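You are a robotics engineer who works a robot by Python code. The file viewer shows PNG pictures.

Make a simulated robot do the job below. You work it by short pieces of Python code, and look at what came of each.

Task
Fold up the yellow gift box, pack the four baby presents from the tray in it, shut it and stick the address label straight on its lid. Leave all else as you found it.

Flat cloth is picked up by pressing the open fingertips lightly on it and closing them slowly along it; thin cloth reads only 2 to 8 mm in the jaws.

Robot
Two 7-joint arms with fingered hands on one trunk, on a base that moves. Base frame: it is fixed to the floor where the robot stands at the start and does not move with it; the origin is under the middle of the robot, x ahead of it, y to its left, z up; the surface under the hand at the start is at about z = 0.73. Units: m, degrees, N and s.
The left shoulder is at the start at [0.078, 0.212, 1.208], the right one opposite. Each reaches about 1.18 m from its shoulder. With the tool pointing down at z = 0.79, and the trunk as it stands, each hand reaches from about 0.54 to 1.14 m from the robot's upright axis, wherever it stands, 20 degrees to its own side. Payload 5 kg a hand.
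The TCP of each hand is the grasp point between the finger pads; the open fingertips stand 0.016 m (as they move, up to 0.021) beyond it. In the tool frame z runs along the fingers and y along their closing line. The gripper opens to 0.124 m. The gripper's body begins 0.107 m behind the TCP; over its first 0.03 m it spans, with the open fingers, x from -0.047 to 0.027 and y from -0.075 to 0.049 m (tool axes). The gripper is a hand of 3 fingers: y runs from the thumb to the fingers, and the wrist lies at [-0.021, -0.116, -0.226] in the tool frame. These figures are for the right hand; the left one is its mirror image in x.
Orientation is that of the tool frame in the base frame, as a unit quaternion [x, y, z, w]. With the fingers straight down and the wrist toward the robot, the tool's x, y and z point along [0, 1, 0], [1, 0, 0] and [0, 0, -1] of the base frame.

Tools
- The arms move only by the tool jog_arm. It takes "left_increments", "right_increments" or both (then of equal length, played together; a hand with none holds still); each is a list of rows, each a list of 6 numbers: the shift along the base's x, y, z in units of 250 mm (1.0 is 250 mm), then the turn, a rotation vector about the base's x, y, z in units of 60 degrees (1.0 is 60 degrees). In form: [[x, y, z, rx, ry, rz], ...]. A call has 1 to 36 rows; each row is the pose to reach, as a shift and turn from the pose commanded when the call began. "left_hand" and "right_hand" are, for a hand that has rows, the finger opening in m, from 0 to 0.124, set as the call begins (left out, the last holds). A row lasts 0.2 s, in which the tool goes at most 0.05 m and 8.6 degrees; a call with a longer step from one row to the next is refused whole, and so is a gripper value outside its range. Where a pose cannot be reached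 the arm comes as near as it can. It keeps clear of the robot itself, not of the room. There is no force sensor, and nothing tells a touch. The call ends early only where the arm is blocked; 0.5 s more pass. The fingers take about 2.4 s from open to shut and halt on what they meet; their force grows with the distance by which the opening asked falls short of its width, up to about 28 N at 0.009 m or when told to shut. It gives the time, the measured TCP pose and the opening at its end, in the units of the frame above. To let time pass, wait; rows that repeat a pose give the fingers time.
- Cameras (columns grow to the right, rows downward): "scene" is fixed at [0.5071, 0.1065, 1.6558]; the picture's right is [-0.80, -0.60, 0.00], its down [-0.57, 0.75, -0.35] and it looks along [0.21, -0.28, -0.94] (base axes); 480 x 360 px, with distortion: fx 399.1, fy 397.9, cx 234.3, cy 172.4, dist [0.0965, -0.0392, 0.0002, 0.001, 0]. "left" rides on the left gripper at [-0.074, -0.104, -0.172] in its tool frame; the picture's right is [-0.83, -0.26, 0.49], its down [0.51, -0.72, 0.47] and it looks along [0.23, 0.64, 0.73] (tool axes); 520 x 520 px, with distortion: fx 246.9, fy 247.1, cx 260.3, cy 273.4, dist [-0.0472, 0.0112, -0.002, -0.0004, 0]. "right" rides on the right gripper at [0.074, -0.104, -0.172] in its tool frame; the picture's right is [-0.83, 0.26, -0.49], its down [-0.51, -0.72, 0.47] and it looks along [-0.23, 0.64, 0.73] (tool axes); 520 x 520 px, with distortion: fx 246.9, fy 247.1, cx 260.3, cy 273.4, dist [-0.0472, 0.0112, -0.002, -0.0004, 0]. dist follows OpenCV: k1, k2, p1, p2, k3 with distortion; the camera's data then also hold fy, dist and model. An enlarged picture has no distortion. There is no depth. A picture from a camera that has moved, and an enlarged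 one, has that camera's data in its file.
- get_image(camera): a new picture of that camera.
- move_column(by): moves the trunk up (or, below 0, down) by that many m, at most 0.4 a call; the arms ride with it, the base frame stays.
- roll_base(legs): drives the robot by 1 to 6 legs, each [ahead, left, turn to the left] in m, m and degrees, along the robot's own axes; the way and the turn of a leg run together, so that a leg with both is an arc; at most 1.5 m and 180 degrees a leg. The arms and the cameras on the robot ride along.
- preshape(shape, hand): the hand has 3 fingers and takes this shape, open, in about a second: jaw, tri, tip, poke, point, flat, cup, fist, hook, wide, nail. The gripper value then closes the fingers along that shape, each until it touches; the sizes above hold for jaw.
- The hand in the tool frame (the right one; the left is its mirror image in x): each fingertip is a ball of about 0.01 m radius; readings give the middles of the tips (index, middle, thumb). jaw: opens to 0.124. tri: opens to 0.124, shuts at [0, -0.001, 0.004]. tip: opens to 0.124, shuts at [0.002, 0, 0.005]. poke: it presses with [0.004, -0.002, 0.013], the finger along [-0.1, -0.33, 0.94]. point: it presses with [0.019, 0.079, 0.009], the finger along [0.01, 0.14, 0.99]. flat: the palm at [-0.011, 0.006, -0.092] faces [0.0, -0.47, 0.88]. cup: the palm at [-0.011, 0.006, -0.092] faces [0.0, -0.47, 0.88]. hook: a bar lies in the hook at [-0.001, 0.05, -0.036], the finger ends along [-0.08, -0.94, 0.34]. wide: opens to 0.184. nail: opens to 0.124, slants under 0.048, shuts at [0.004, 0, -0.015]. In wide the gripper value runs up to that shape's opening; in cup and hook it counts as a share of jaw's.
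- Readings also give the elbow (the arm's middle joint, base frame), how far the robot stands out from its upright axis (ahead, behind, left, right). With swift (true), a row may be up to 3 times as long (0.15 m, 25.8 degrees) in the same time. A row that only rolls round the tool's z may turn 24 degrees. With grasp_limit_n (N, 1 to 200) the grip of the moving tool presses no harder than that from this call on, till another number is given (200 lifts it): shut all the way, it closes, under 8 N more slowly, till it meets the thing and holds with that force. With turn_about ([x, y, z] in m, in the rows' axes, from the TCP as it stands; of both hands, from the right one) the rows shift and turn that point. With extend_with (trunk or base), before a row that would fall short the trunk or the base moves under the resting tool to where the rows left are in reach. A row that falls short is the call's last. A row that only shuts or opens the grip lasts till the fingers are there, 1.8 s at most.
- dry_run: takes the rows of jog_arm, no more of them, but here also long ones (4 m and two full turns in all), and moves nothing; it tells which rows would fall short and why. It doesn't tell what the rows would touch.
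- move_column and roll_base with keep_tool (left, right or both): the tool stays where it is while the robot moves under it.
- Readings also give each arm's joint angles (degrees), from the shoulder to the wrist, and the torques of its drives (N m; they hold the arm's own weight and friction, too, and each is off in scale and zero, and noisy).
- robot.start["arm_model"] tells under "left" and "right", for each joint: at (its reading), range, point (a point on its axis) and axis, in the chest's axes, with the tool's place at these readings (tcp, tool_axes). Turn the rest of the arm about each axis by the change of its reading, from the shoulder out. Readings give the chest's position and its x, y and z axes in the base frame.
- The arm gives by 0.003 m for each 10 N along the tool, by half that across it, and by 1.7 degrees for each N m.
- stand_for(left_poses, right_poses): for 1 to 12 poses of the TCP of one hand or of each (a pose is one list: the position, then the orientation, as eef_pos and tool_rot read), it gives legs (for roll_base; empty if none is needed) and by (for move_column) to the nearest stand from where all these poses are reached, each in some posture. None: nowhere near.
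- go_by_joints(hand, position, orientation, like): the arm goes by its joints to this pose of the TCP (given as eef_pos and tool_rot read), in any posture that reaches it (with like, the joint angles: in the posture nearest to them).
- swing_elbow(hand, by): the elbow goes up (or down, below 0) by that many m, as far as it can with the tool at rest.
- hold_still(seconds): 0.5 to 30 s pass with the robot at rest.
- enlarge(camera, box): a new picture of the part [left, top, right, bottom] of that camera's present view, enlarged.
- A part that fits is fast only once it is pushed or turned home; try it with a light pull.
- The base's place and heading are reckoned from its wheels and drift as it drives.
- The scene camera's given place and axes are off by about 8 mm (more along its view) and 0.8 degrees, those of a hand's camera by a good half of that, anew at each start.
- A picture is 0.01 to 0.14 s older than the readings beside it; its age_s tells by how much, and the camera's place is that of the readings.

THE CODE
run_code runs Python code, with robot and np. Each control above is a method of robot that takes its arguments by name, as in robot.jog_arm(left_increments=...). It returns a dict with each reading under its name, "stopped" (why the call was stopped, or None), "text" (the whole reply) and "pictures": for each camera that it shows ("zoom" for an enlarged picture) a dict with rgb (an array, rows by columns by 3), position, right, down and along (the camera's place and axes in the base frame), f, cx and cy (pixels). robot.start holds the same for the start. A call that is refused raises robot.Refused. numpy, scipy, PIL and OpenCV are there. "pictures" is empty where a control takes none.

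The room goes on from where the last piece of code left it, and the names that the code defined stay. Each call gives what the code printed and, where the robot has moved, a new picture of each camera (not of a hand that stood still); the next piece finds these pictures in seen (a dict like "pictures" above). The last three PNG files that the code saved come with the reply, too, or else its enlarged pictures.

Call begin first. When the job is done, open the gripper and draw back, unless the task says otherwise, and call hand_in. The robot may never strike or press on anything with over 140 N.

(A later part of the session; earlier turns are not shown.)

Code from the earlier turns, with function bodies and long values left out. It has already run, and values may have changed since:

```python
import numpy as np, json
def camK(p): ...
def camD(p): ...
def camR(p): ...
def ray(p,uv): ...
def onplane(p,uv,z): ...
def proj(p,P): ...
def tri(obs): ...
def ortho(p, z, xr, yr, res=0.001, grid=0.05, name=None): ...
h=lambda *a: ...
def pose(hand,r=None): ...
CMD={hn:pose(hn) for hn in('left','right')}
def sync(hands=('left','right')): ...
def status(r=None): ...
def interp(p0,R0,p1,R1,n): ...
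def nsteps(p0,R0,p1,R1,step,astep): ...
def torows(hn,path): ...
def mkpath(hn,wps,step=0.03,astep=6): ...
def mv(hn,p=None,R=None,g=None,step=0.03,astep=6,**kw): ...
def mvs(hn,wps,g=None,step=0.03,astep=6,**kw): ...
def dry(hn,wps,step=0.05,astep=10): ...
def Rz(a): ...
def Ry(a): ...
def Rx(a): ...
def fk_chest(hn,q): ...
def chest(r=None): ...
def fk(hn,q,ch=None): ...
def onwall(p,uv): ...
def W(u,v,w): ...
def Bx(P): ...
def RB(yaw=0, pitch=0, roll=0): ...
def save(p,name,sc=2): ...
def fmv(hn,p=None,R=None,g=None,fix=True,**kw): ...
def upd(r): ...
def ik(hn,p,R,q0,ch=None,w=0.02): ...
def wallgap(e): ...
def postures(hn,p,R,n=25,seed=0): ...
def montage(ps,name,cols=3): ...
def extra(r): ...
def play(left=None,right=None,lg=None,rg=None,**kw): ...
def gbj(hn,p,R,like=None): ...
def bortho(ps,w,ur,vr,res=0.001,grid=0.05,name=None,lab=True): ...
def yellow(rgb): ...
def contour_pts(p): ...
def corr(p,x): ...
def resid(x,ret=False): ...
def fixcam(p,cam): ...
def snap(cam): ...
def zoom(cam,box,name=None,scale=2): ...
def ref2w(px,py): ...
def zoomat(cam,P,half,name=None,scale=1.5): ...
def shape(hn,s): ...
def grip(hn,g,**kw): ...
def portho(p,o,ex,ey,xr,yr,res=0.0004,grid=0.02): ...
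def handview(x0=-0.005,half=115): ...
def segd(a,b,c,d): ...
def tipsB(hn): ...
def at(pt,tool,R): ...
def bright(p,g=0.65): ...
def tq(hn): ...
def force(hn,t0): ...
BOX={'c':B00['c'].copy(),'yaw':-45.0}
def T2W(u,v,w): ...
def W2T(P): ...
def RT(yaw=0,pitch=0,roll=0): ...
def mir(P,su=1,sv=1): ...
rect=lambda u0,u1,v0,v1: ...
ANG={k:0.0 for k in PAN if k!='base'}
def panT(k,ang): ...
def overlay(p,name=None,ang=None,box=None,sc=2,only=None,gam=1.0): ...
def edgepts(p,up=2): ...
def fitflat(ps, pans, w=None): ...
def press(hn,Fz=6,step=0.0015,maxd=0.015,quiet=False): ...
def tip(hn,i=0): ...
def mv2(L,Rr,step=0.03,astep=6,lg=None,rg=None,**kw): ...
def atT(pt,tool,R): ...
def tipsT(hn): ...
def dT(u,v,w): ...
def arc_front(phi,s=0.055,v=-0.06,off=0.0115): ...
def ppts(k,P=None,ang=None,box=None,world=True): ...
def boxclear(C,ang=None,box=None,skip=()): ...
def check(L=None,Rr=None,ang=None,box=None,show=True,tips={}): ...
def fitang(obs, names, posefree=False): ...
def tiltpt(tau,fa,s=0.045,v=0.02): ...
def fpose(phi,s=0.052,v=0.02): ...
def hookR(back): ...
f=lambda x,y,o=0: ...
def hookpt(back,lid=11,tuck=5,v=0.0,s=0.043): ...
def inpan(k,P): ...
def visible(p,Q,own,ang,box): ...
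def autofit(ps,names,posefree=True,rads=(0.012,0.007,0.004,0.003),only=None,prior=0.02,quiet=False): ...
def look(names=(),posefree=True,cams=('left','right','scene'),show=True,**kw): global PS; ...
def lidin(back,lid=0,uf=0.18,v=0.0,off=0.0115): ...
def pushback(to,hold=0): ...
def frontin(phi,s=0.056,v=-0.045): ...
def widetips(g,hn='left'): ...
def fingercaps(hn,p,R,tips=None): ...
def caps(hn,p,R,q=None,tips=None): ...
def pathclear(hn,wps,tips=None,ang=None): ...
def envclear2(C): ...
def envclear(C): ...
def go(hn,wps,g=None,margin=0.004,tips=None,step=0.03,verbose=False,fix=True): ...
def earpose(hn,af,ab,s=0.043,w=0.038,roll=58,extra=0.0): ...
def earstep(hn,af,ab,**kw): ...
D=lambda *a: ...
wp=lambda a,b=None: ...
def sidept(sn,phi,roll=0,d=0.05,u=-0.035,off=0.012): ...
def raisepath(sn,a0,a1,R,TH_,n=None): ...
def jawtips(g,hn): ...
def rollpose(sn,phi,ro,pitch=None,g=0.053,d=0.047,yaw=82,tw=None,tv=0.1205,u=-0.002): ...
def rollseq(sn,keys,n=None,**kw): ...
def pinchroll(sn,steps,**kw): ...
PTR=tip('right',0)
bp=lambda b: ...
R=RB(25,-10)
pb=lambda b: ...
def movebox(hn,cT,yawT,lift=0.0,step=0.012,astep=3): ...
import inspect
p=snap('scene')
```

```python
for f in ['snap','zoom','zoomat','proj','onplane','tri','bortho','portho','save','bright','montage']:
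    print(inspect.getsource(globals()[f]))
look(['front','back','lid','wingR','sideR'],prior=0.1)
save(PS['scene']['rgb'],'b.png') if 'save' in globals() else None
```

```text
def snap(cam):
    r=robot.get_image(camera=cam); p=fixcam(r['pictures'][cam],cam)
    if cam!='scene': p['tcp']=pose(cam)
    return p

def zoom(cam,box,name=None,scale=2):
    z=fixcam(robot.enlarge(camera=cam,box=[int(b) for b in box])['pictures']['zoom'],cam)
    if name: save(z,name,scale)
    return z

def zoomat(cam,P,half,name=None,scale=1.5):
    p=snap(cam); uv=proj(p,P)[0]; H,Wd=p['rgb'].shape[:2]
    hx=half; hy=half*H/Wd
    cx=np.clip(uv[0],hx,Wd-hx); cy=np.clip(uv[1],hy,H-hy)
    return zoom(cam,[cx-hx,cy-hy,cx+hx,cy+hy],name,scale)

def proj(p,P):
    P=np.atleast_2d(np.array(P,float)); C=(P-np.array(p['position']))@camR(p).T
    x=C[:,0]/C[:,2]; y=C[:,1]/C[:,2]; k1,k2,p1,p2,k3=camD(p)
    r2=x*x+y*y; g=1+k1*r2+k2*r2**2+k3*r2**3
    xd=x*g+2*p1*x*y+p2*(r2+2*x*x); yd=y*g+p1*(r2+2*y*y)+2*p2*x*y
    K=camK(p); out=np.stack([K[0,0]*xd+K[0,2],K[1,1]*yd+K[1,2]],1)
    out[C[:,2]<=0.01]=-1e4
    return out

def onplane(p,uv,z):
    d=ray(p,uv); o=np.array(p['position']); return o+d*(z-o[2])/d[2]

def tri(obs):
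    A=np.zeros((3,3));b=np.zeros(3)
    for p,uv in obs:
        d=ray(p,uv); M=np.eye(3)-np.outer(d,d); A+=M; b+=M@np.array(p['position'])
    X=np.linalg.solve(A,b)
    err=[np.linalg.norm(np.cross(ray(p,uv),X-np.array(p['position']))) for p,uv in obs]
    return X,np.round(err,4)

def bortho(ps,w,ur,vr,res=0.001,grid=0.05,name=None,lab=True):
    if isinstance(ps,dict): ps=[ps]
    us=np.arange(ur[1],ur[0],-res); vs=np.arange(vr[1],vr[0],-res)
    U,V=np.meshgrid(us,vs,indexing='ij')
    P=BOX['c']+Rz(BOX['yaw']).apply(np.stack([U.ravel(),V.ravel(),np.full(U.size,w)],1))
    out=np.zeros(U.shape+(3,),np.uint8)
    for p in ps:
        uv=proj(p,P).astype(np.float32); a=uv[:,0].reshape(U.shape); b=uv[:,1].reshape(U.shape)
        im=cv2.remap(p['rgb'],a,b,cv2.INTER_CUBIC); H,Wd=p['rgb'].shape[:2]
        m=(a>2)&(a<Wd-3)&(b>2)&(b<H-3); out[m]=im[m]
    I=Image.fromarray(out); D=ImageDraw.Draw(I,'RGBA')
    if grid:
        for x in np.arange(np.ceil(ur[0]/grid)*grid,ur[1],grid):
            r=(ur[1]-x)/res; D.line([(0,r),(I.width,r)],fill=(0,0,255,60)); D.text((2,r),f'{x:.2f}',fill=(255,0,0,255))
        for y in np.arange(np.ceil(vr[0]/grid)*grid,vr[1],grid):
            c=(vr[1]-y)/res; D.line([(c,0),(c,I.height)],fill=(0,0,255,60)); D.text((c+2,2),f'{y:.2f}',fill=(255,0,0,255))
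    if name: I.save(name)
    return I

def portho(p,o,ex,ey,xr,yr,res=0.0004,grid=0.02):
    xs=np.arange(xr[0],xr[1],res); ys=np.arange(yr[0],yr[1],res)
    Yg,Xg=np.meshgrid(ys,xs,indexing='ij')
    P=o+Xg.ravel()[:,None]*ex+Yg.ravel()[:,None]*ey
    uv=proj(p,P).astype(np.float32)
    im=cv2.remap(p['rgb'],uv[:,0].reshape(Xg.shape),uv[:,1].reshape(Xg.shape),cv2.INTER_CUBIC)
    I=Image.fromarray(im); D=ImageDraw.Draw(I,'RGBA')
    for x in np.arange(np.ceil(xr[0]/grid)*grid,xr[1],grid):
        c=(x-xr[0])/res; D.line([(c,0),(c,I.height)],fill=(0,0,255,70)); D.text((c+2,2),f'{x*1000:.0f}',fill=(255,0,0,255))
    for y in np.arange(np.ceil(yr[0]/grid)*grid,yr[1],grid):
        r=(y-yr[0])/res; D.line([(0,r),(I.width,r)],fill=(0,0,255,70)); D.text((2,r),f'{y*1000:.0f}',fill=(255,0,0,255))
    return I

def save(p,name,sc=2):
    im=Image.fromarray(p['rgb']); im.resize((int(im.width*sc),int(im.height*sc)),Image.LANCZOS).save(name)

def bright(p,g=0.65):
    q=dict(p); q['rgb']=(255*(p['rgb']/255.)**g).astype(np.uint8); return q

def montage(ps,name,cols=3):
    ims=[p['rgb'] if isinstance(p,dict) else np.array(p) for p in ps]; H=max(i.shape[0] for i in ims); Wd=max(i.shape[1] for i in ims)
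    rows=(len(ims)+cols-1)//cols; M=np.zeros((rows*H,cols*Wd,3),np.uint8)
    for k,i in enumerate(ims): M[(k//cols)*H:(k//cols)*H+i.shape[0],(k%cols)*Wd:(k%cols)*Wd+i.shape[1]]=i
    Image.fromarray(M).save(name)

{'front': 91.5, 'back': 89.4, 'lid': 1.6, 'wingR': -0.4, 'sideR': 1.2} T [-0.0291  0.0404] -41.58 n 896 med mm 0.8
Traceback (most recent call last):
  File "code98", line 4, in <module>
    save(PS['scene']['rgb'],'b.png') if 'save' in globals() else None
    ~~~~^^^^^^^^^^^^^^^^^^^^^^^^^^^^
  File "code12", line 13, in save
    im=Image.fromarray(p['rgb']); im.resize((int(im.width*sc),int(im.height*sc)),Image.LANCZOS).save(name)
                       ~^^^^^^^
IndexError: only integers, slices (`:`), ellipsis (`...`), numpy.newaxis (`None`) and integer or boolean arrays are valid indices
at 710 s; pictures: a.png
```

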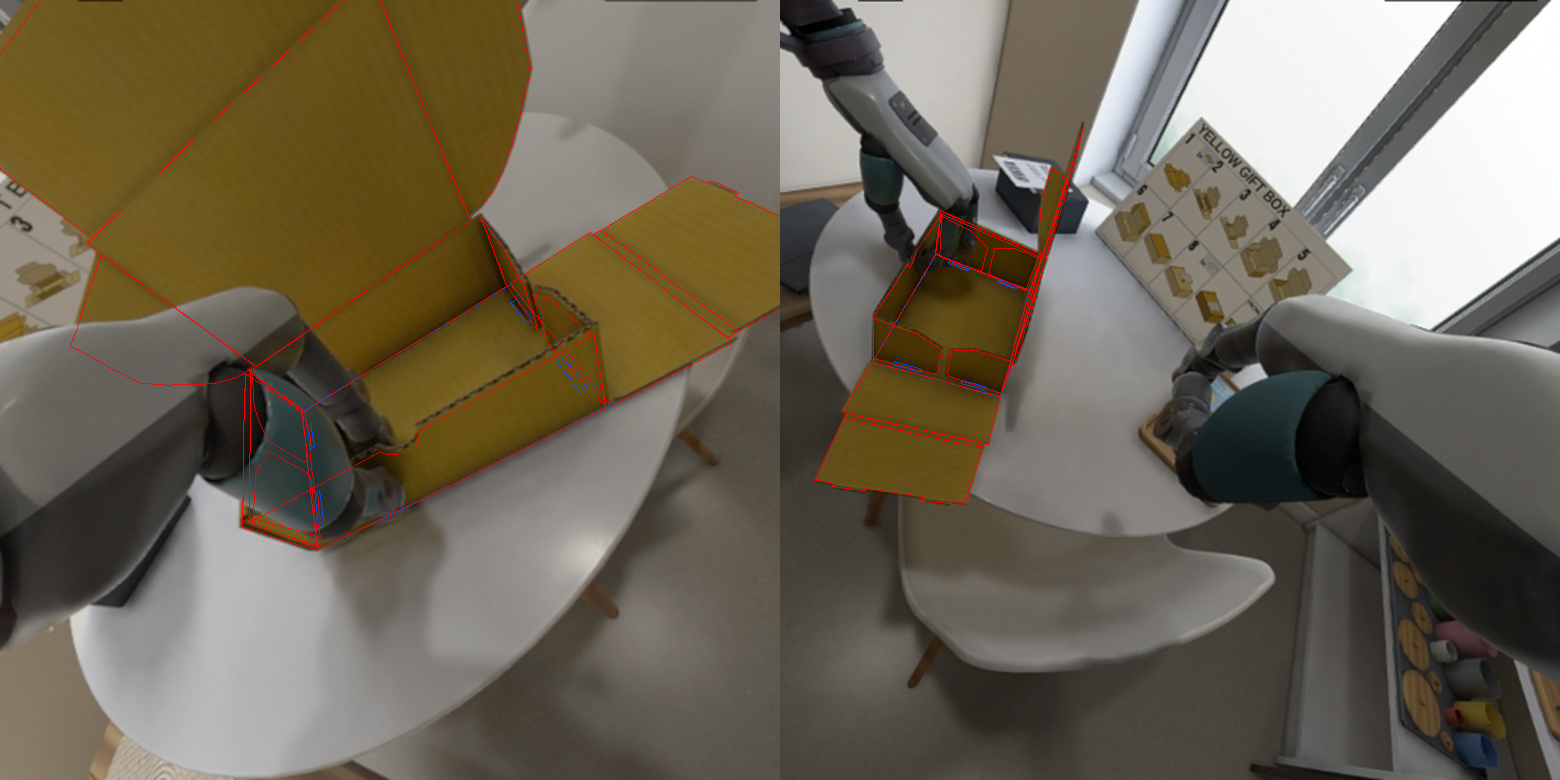

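```python
sync()
print(Bx(CMD['left'][0]))
grip('left',0.035)
p=Bx(CMD['left'][0])
go('left',[(W(p[0],p[1],0.10),RB(0))],margin=-0.02,verbose=True)
grip('left',0.04)
check(L=(W(-0.02,0.04,0.10),RB(0)))
check(L=(W(-0.006,0.04,0.06),RB(0)))
check(L=(W(-0.006,0.04,0.021),RB(0)))
look(['front','back','lid','wingR','wingL'],prior=0.1)
```

```text
[-0.0676  0.0253  0.0466]
gap 0.0328 [[-0.0088, 0.0274, 0.005], [0.0162, 0.0263, 0.0046], [0.0004, -0.0282, 0.0034]]
left box (0.012, 'middle', 'front', 0) env (0.043, 'index', 'table') hands (np.float64(0.287), 'palm', 'index') ikerr 0.0002 n 4
gap 0.037 [[-0.0092, 0.0286, 0.0053], [0.0165, 0.0296, 0.0045], [-0.0001, -0.0324, 0.0041]]
  left q=[80, 46, -47, 87, 82, -68, -32] elbz=1.00 env 0.162 fore/wall box [(0.008, 'middle0', 'lid'), (0.02, 'index0', 'lid')]
  right env 0.266 palm/chair box [(0.169, 'index0', 'wingR'), (0.194, 'middle0', 'wingR')] | hands 0.274 ('palm', 'index')
  left q=[79, 44, -48, 85, 80, -65, -34] elbz=0.98 env 0.139 palm/table box [(-0.005, 'middle0', 'lid'), (0.007, 'index0', 'lid')]
  right env 0.266 palm/chair box [(0.169, 'index0', 'wingR'), (0.194, 'middle0', 'wingR')] | hands 0.274 ('palm', 'index')
  left q=[77, 43, -49, 82, 80, -62, -36] elbz=0.97 env 0.100 palm/table box [(-0.004, 'middle0', 'back'), (-0.004, 'thumb0', 'front')]
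  right env 0.266 palm/chair box [(0.169, 'index0', 'wingR'), (0.194, 'middle0', 'wingR')] | hands 0.285 ('palm', 'index')
{'front': 90.8, 'back': 90.6, 'lid': 1.3, 'wingR': 0.1, 'wingL': 18.8} T [-0.0303  0.0416] -41.4 n 920 med mm 0.76
at 714 s; pictures: scene, left, a.png
```

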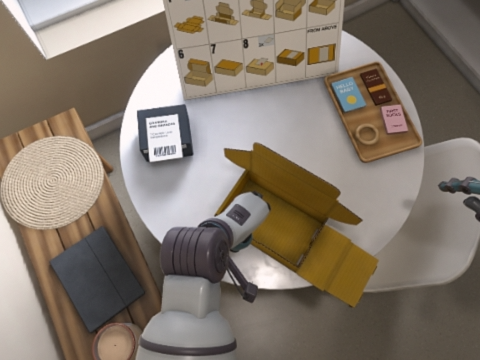

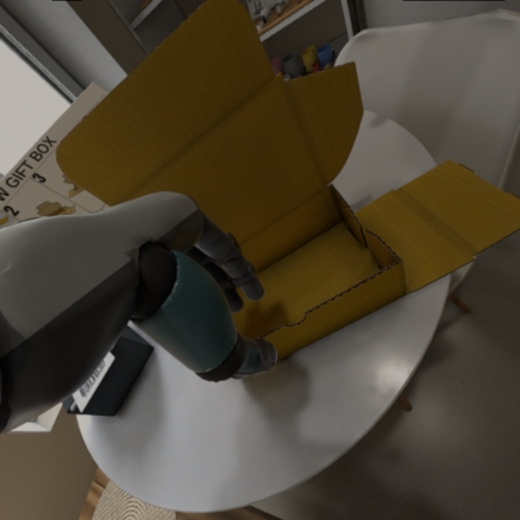

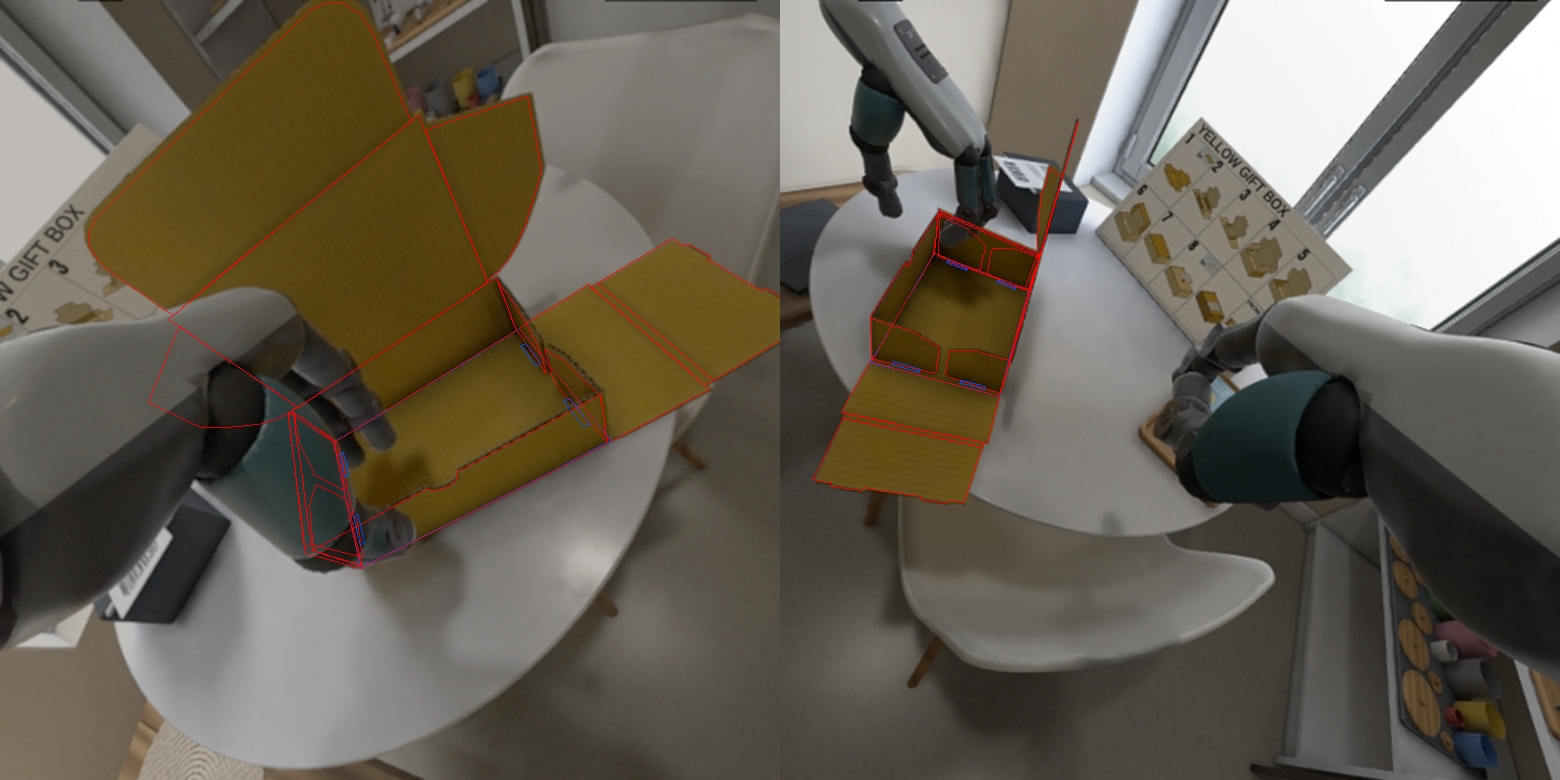

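```python
sync(['left'])
mvs('left',[(W(-0.018,0.04,0.10),RB(0)),(W(-0.012,0.04,0.07),RB(0)),(W(-0.006,0.04,0.045),RB(0)),(W(-0.006,0.04,0.021),RB(0))],step=0.012)
tL=press('left',10)
p,R=CMD['left']; mv('left',p-[0,0,0.002],R); print(force('left',tL))
look(['front','back','lid','wingR','feR','beR'],prior=0.1)
print(tipsB('left'))
```

```text
press left [(0.0165, 0.0009, 4.2), (0.015, 0.0032, 5.8), (0.0135, 0.004, 8.5), (0.012, 0.0053, 11.5)] tips w [0.0121 0.0127 0.0126]
[-1.6 -0.  13.4]
{'front': 88.8, 'back': 89.1, 'lid': 1.9, 'wingR': -0.0, 'feR': 92.3, 'beR': 92.9} T [-0.0286  0.0411] -41.84 n 839 med mm 0.7
[[ 0.0201  0.0309  0.0124]
 [ 0.0187  0.055   0.0129]
 [-0.0412  0.0387  0.0127]]
at 721 s; pictures: scene, left, a.png
```

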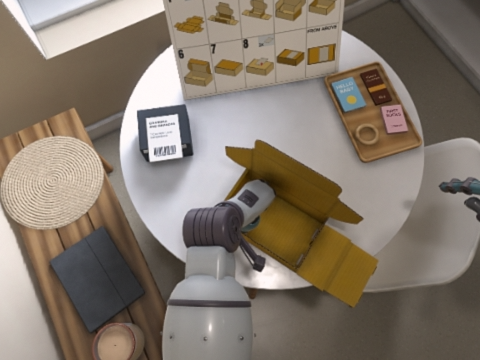

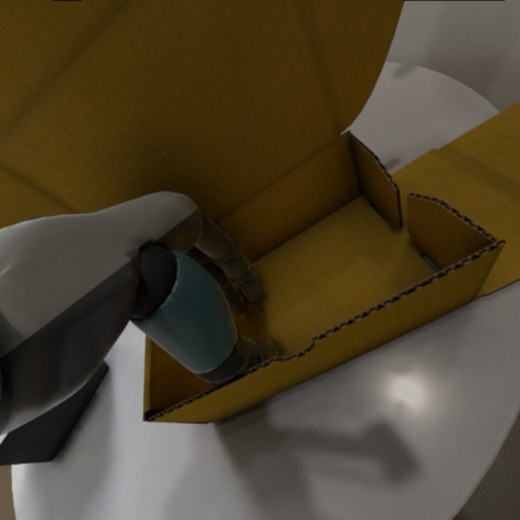

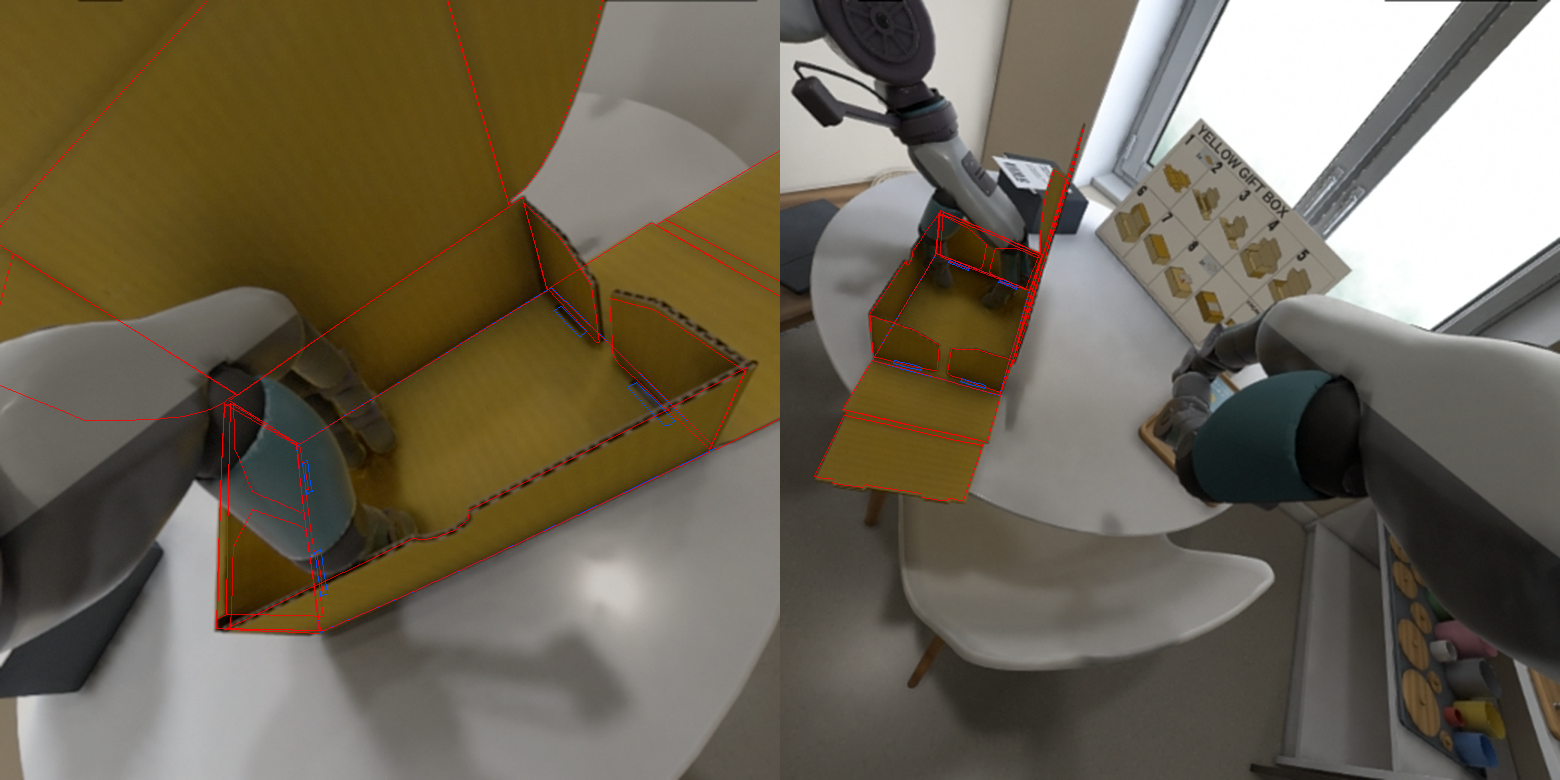

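```python
shape('right','nail'); sync(['right']); grip('right',0.044)
TH=tip('right',2); print(TH)
R=RB(80,25)
for pt in [(-0.04,-0.275,0.12),(-0.04,-0.275,0.07),(-0.038,-0.272,-0.011)]:
    print(pt,W2T(W(*pt)).round(3)); check(Rr=(at(pt,TH,R),R))
print(Bx(sidept('R',0,0)[0]))
print(pathclear('right',[(at((-0.04,-0.275,0.16),TH,R),R),(at((-0.04,-0.275,0.07),TH,R),R)],None))
print(dry('right',[(at((-0.04,-0.275,0.16),TH,R),R),(at((-0.04,-0.275,0.07),TH,R),R),(at((-0.038,-0.272,-0.011),TH,R),R)]))
```

```text
nail [[0.0012, 0.071, 0.0025], [-0.0123, -0.0044, -0.0579], [0.0006, -0.0677, 0.0024]] 0.1176 None
gap 0.0441 [[0.0034, 0.0327, -0.0154], [-0.0131, -0.004, -0.0567], [0.0026, -0.0329, -0.0168]]
[ 0.0026 -0.0329 -0.0168]
(-0.04, -0.275, 0.12) [-0.242 -0.137  0.12 ]
  left env 0.089 palm/table box [(-0.007, 'thumb0', 'front'), (-0.001, 'middle0', 'back')]
  right q=[111, 25, -113, 133, 3, -85, 103] elbz=1.12 env 0.167 fore/chair box [(0.085, 'middle0', 'wingR'), (0.094, 'index0', 'wingR')] | hands 0.143 ('cam', 'index0')
(-0.04, -0.275, 0.07) [-0.242 -0.137  0.07 ]
  left env 0.089 palm/table box [(-0.007, 'thumb0', 'front'), (-0.001, 'middle0', 'back')]
  right q=[107, 25, -116, 129, -3, -83, 104] elbz=1.09 env 0.123 fore/chair box [(0.086, 'middle0', 'wingR'), (0.092, 'index0', 'wingR')] | hands 0.149 ('cam', 'index0')
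(-0.038, -0.272, -0.011) [-0.238 -0.136 -0.011]
  left env 0.089 palm/table box [(-0.007, 'thumb0', 'front'), (-0.001, 'middle0', 'back')]
  right q=[100, 24, -118, 122, -10, -79, 105] elbz=1.03 env 0.057 fore/chair box [(0.03, 'middle0', 'inR'), (0.047, 'index0', 'inR')] | hands 0.182 ('cam', 'index0')
[-0.035 -0.233 -0.01 ]
((0.057, 'thumb', 'inR', 20), (0.087, 'index', 'table'), (np.float64(0.143), 'index0', 'cam'), np.float64(9.76790346625734e-07), 21)
every row is in reach
right fingertips at the last pose, as now bent (base frame): [[0.376, -0.1, 0.746], [0.324, -0.11, 0.769], [0.317, -0.093, 0.721]]
at 725 s; pictures: scene, right
```

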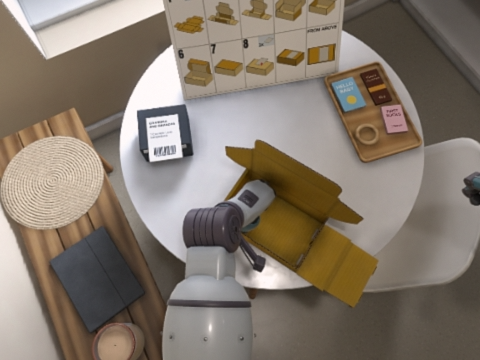

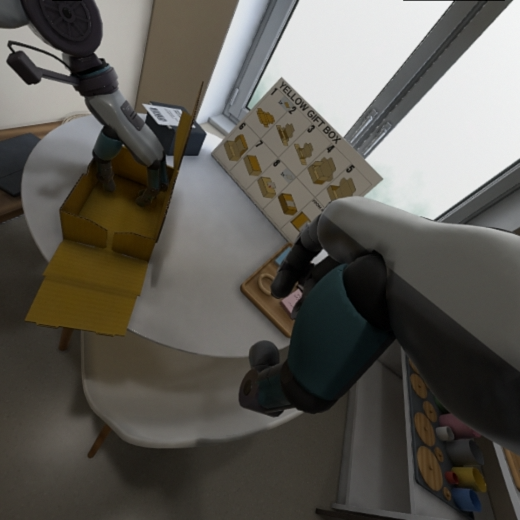

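```python
go('right',[(at((-0.04,-0.275,0.16),TH,R),R),(at((-0.04,-0.275,0.06),TH,R),R)],verbose=True)
status()
look(['front','back','lid','wingR','sideR'],prior=0.1)
```

```text
right box (0.048, 'thumb', 'inR', 21) env (0.077, 'index', 'table') hands (np.float64(0.143), 'index0', 'cam') ikerr 0.0 n 22
left [ 0.6257 -0.1026  0.7486] err [-0.0003  0.0029  0.0071] aerr [-0.   0.1 -0.4] gap 0.0401 q [76.1, 43.0, -48.5, 81.7, 80.2, -62.5, -37.1] elb [0.3614 0.3574 0.9692] wallgap 0.334
right [ 0.3472 -0.0976  0.7906] err [0.0003 0.0002 0.0004] aerr [-0.2  0.1 -0. ] gap 0.0441 q [107.0, 23.9, -117.4, 128.4, -3.2, -82.9, 105.0] elb [ 0.0739 -0.5084  1.0872] wallgap 1.24
t 729.0 stopped None
{'front': 89.0, 'back': 87.8, 'lid': 3.4, 'wingR': -0.2, 'sideR': 1.2} T [-0.0295  0.0397] -41.88 n 720 med mm 0.75
at 729 s; pictures: scene, right, a.png
```

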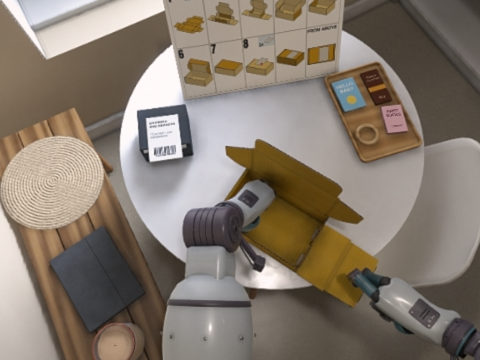

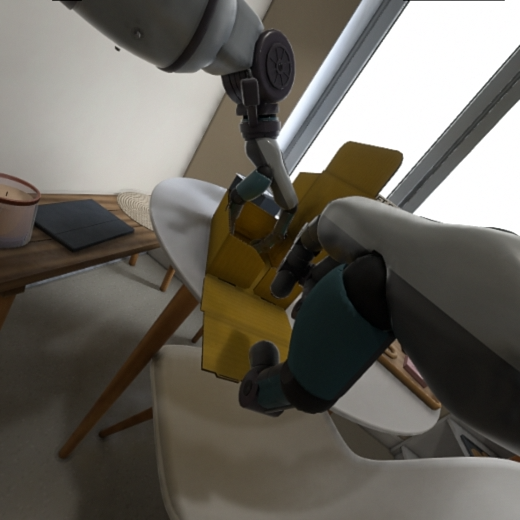

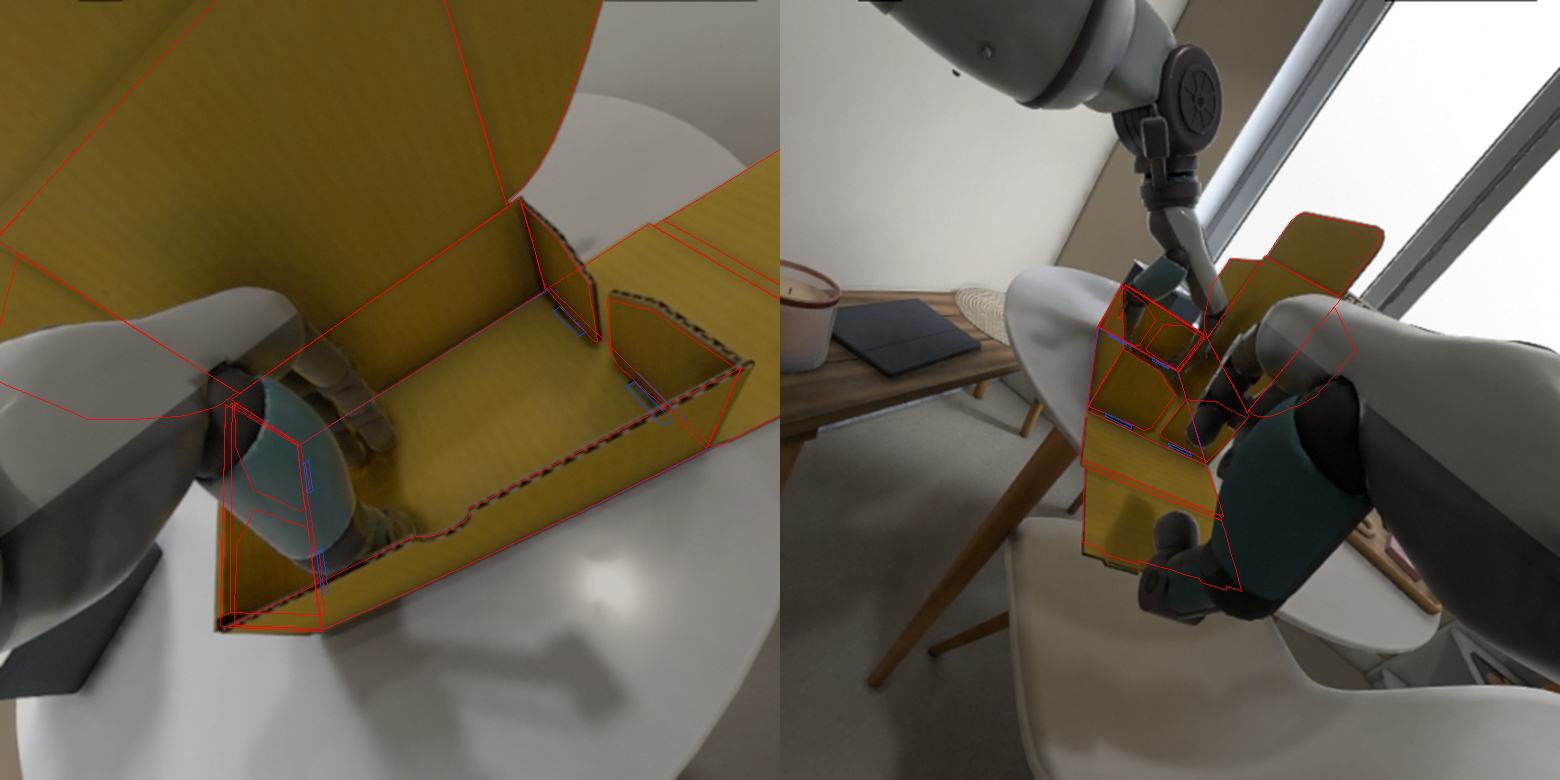

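```python
ANG['sideR']=0
mvs('right',[(at((-0.039,-0.275,0.02),TH,R),R),(at((-0.038,-0.274,-0.012),TH,R),R)],step=0.015)
P0=sidept('R',0,0)[0]
mv('right',P0-[0,0,0.002]-R.apply(TH),R,step=0.01)
play(right=raisepath('R',2,55,R,TH))
ANG.update(sideR=55,stripR=4,inR=4)
look(['front','back','lid','wingR','sideR','inR'],prior=0.1)
print(tipsB('right'), force('left',tL))
```

```text
{'front': 88.3, 'back': 87.6, 'lid': 3.3, 'wingR': 1.1, 'sideR': 56.2, 'inR': 6.1} T [-0.0287  0.041 ] -41.68 n 653 med mm 0.76
[[-0.0185 -0.122   0.1342]
 [-0.0113 -0.1748  0.1561]
 [-0.0274 -0.181   0.1066]] [-0.8 -0.3 14.8]
at 736 s; pictures: scene, right, a.png
```

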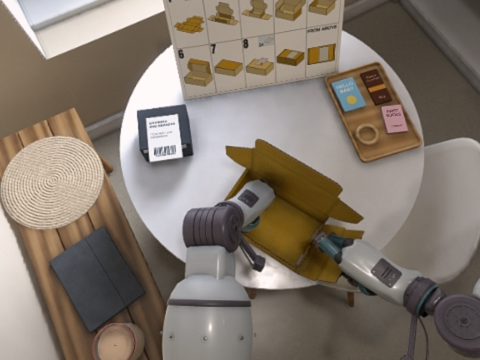

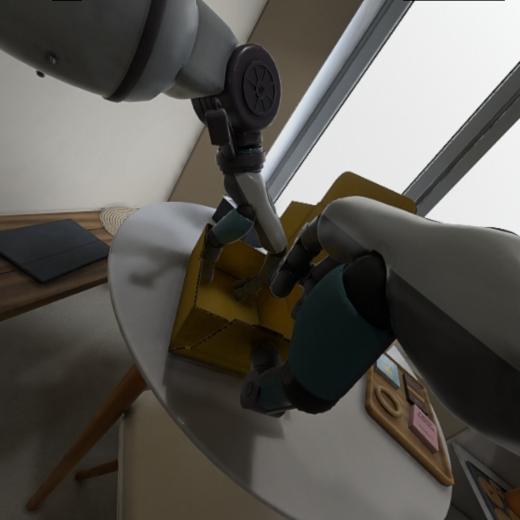

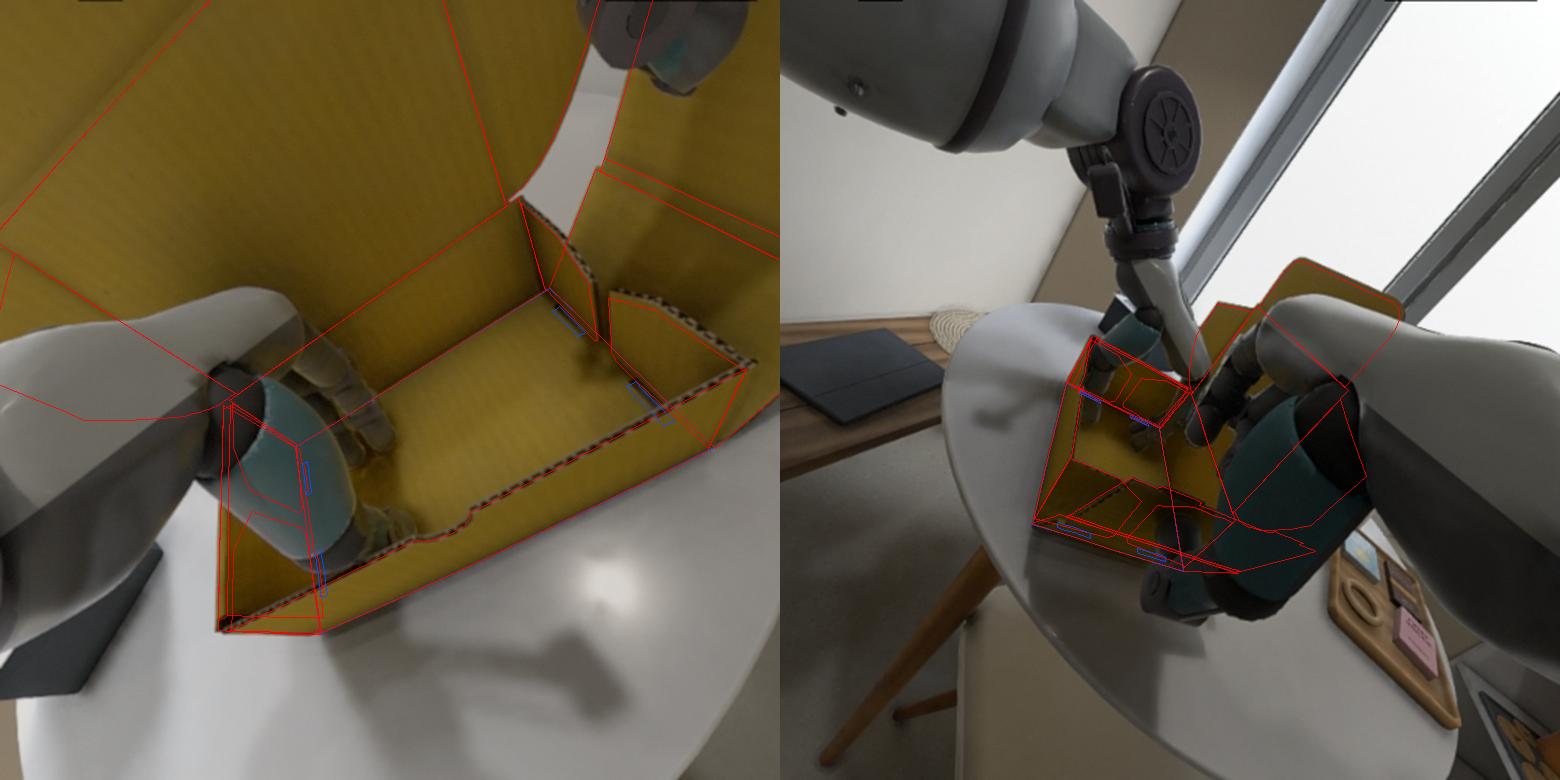

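```python
play(right=raisepath('R',58,73,R,TH))
ANG.update(sideR=73,stripR=4,inR=6)
look(['front','back','lid','wingR','sideR','inR'],prior=0.1)
print(tipsB('right'), force('left',tL))
```

```text
{'front': 89.0, 'back': 88.6, 'lid': 2.5, 'wingR': -0.3, 'sideR': 74.2, 'inR': 9.4} T [-0.028   0.0391] -41.63 n 614 med mm 0.78
[[-0.0138 -0.0837  0.1511]
 [-0.0066 -0.1366  0.173 ]
 [-0.0232 -0.1426  0.125 ]] [-0.4 -0.2 13.9]
at 738 s; pictures: scene, right, a.png
```

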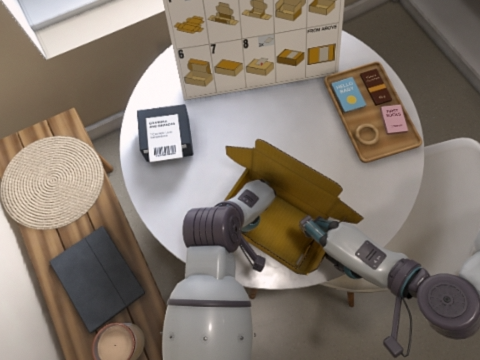

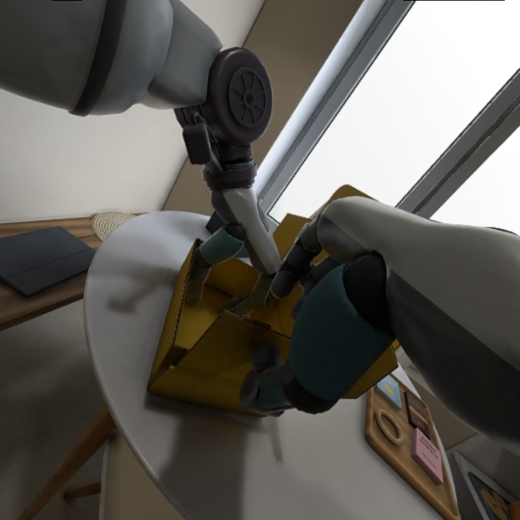

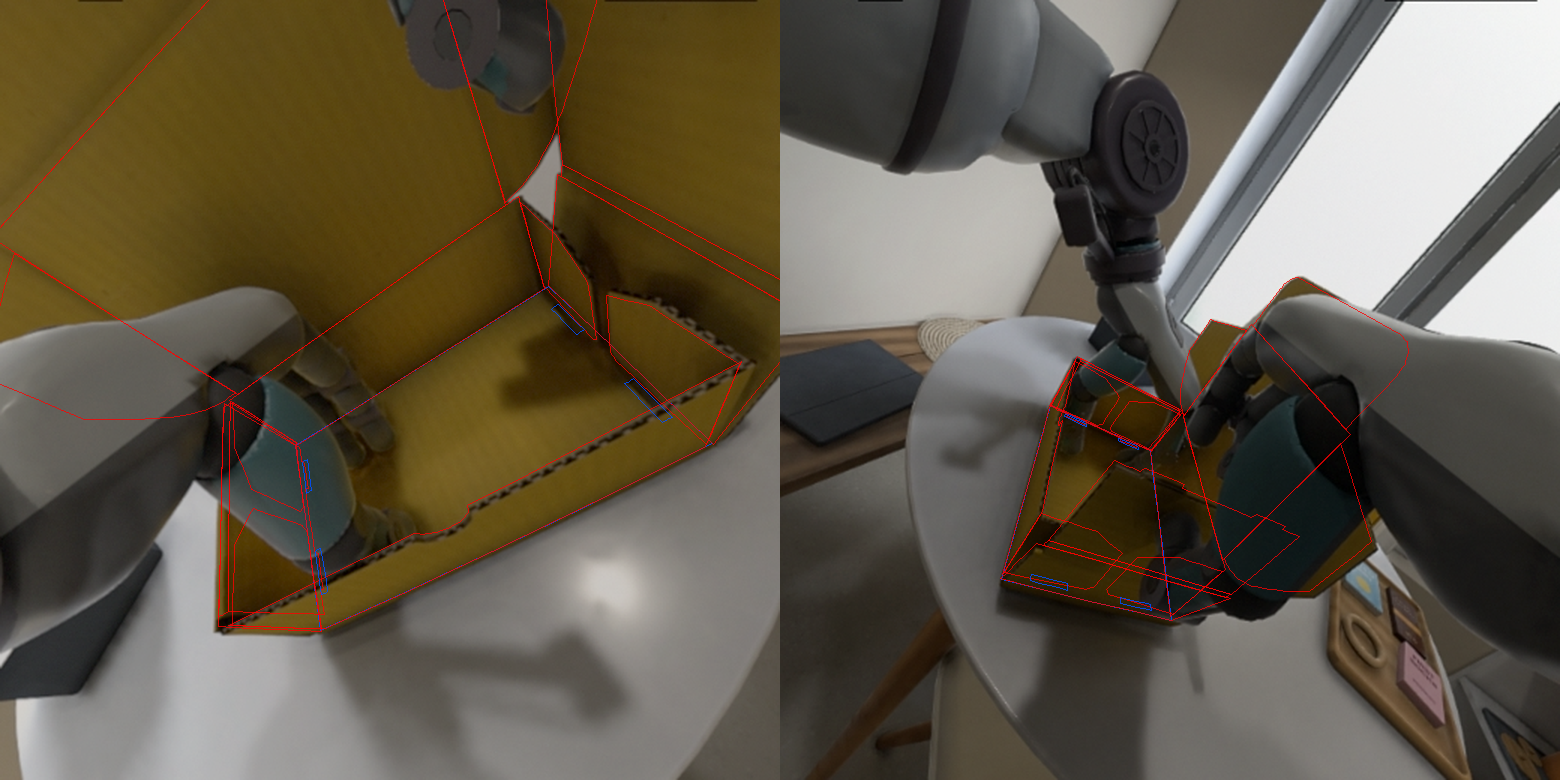

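```python
play(right=raisepath('R',76,86,R,TH))
P,a=sidept('R',88,22,u=-0.015); mv('right',P-R.apply(TH),R,step=0.005)
ANG.update(sideR=88,stripR=9,inR=13)
look(['front','back','lid','wingR','sideR','inR'],prior=0.1)
print(tipsB('right'), force('left',tL))
import shutil; shutil.copy('a.png','b.png')
play(right=raisepath('R',86,38,R,TH))
ANG.update(sideR=48,stripR=1,inR=1)
look(['front','back','lid','wingR','sideR','inR'],prior=0.1)
```

```text
{'front': 90.1, 'back': 87.5, 'lid': 3.5, 'wingR': 0.7, 'sideR': 90.2, 'inR': 11.2} T [-0.0299  0.0396] -41.57 n 610 med mm 0.78
[[-0.0055 -0.0418  0.1558]
 [ 0.0017 -0.0946  0.1779]
 [-0.0156 -0.1009  0.1285]] [-0.1  0.7 13.4]
{'front': 86.6, 'back': 88.3, 'lid': 2.6, 'wingR': 1.0, 'sideR': 50.3, 'inR': 0.1} T [-0.0289  0.04  ] -41.71 n 654 med mm 0.73
at 743 s; pictures: scene, right, b.png, a.png
```

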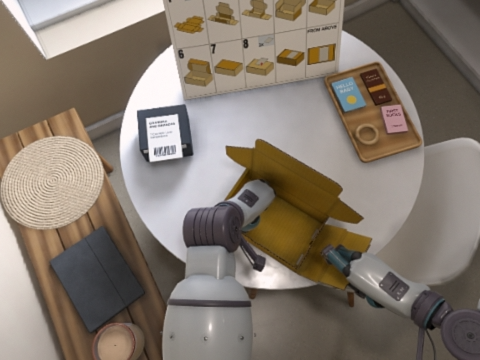

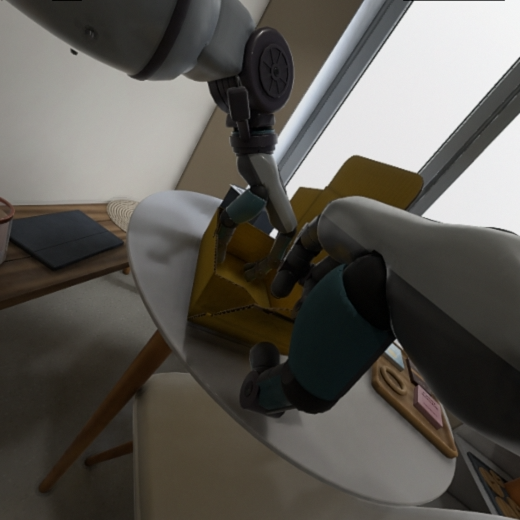

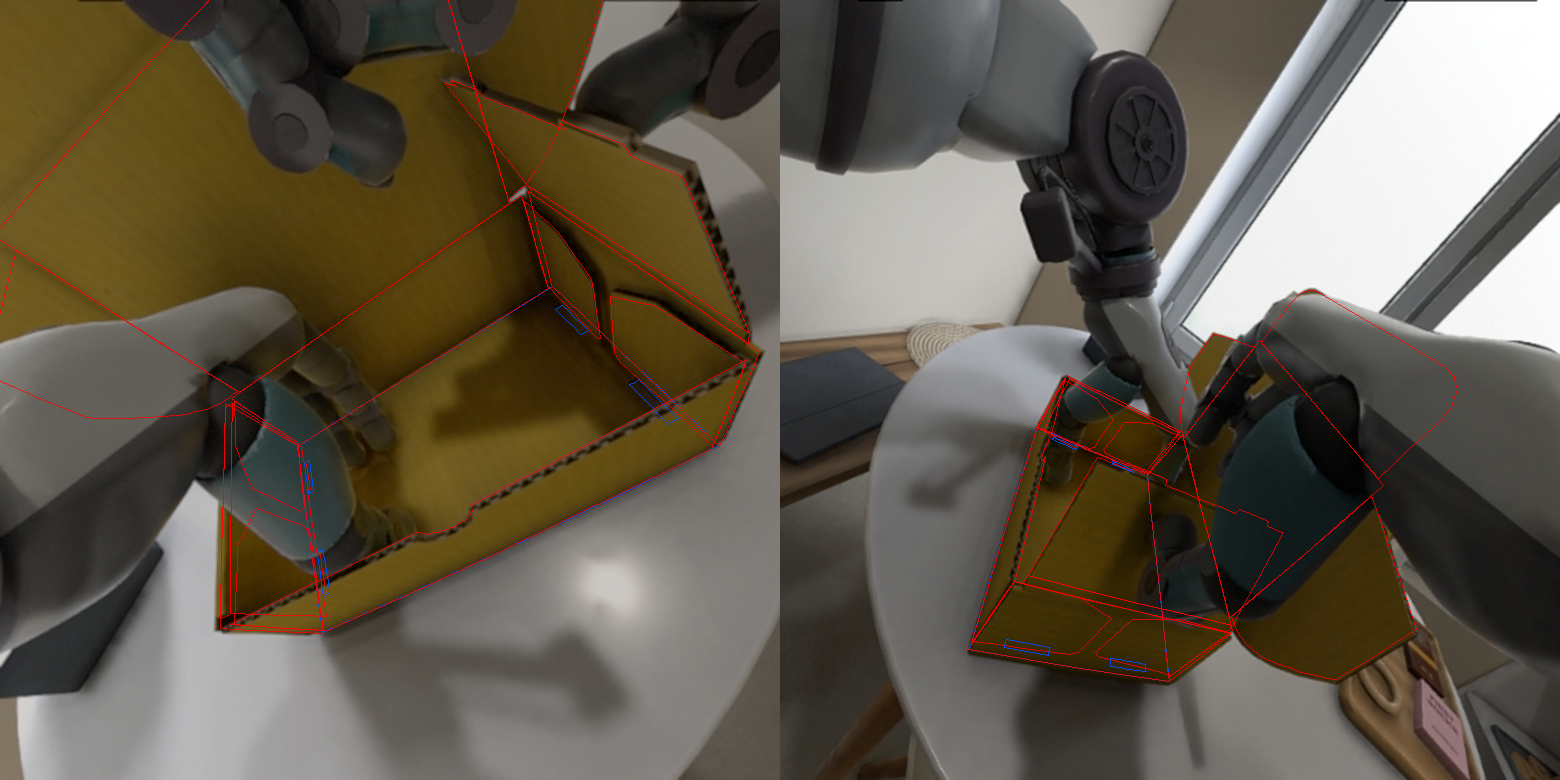

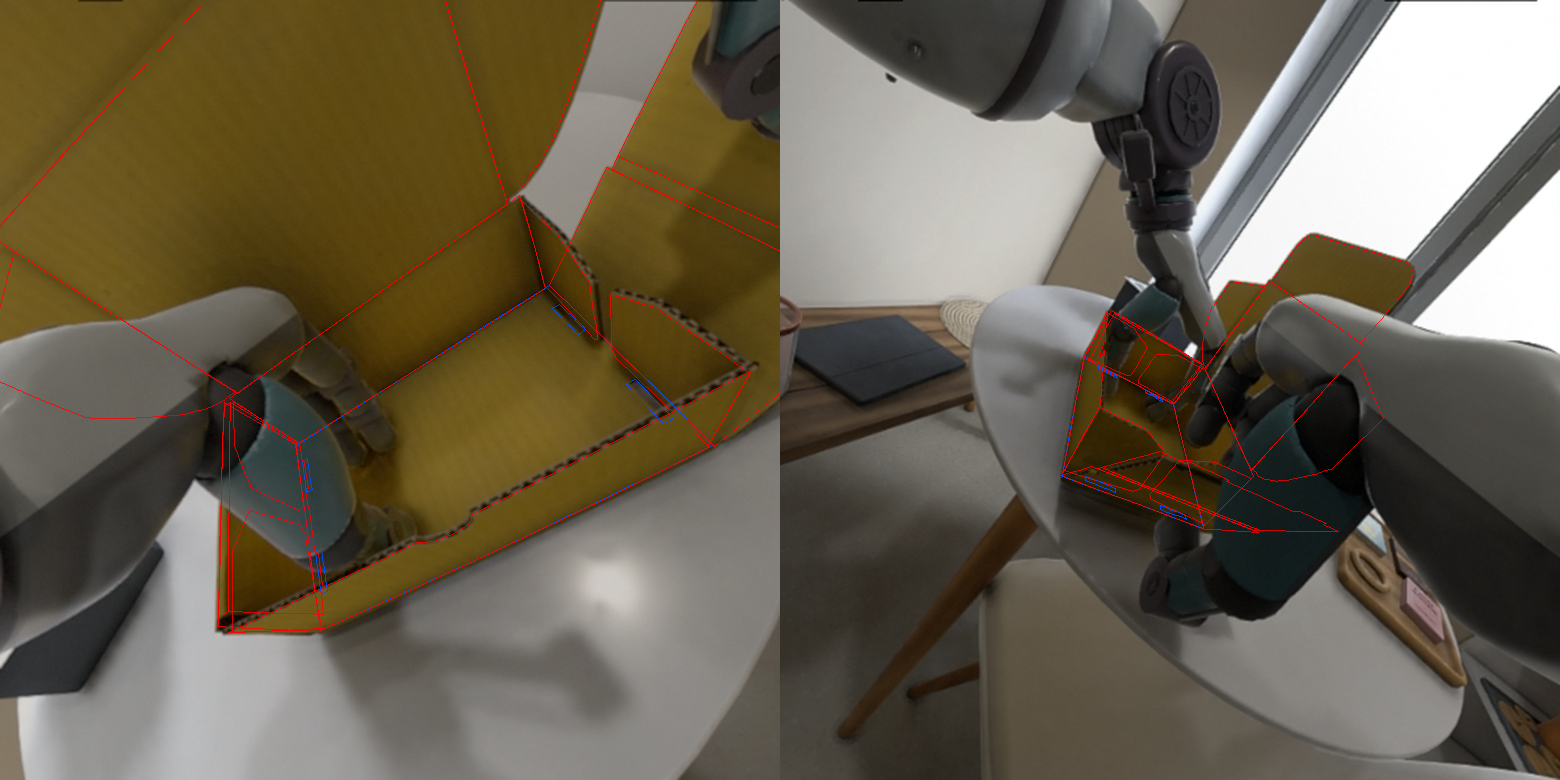

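```python
ANG['front']=88.5
p,R=CMD['right']
go('right',[(p+D(0,-0.04,0.035),R),(p+D(0,-0.08,0.05),R)],margin=-0.002,verbose=True)
shape('right','jaw'); sync(['right']); grip('right',0.053)
p1,R1,g,t,a=rollpose('R',45,0,42)
print(Bx(p1), [Bx(p1+R1.apply(x)).round(3) for x in t])
for k in [(45,0,42),(60,8,40),(88,14,34),(90,55,30),(90,88,28)]:
    p_,R_,g,t,a=rollpose('R',*k); print(k); check(Rr=(p_,R_),ang=a)
for ro,tw in [(115,.046),(147,.036),(180,.027)]:
    p_,R_,g,t,a=rollpose('R',90,ro,tw=tw); print(ro,g); check(Rr=(p_,R_),ang=a,tips={'right':t})
```

```text
right box (0.015, 'index', 'inR', 2) env (0.082, 'thumb', 'table') hands (np.float64(0.103), 'index0', 'cam') ikerr 0.0001 n 7
jaw [[0.0085, 0.0686, 0.0049], [-0.0161, 0.0639, 0.0052], [0.001, -0.0707, 0.0032]] 0.114 None
gap 0.0523 [[0.0098, 0.0361, 0.0051], [-0.016, 0.0355, 0.0053], [0.0007, -0.0371, 0.0033]]
[-0.0097 -0.2326  0.0589] [array([-0.013, -0.201,  0.08 ]), array([ 0.009, -0.204,  0.08 ]), array([-0.013, -0.258,  0.032])]
(45, 0, 42)
  left env 0.089 palm/table box [(-0.007, 'thumb0', 'front'), (-0.001, 'middle0', 'back')]
  right q=[104, 27, -124, 127, -29, -85, 111] elbz=1.06 env 0.081 fore/chair box [(0.015, 'index0', 'inR'), (0.022, 'middle0', 'inR')] | hands 0.178 ('cam', 'index0')
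(60, 8, 40)
  left env 0.089 palm/table box [(-0.007, 'thumb0', 'front'), (-0.001, 'middle0', 'back')]
  right q=[107, 26, -121, 127, -22, -82, 109] elbz=1.09 env 0.094 wrist/chair box [(0.018, 'index0', 'inR'), (0.024, 'middle0', 'inR')] | hands 0.146 ('cam', 'index0')
(88, 14, 34)
  left env 0.089 palm/table box [(-0.007, 'thumb0', 'front'), (-0.001, 'middle0', 'back')]
  right q=[111, 24, -115, 121, -7, -75, 105] elbz=1.12 env 0.120 wrist/chair box [(0.029, 'index0', 'inR'), (0.032, 'middle0', 'inR')] | hands 0.095 ('cam', 'index0')
(90, 55, 30)
  left env 0.089 palm/table box [(-0.007, 'thumb0', 'front'), (-0.001, 'middle0', 'back')]
  right q=[112, 21, -113, 115, 0, -70, 103] elbz=1.13 env 0.132 wrist/chair box [(0.043, 'middle0', 'lid'), (0.045, 'index0', 'inR')] | hands 0.073 ('palm', 'index')
(90, 88, 28)
  left env 0.089 palm/table box [(-0.007, 'thumb0', 'front'), (-0.001, 'middle0', 'back')]
  right q=[111, 20, -113, 111, 1, -67, 103] elbz=1.12 env 0.123 fore/chair box [(0.044, 'middle0', 'lid'), (0.045, 'palm', 'wingR')] | hands 0.053 ('palm', 'middle0')
115 0.04822070347769172
  left env 0.089 palm/table box [(-0.007, 'thumb0', 'front'), (-0.001, 'middle0', 'back')]
  right q=[113, 18, -112, 108, 15, -63, 97] elbz=1.13 env 0.142 palm/table box [(0.038, 'thumb0', 'stripR'), (0.043, 'middle0', 'lid')] | hands 0.037 ('palm', 'middle0')
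147 0.03417885683921691
  left env 0.089 palm/table box [(-0.007, 'thumb0', 'front'), (-0.001, 'middle0', 'back')]
  right q=[115, 16, -112, 103, 33, -59, 88] elbz=1.15 env 0.124 palm/table box [(0.028, 'thumb0', 'sideR'), (0.038, 'palm', 'lid')] | hands 0.041 ('palm', 'middle0')
180 0.01054550118054454
  left env 0.089 palm/table box [(-0.007, 'thumb0', 'front'), (-0.001, 'middle0', 'back')]
  right q=[116, 15, -112, 99, 47, -58, 80] elbz=1.16 env 0.107 palm/table box [(0.02, 'thumb0', 'sideR'), (0.029, 'index0', 'stripR')] | hands 0.045 ('palm', 'palm')
at 747 s; pictures: scene, right
```

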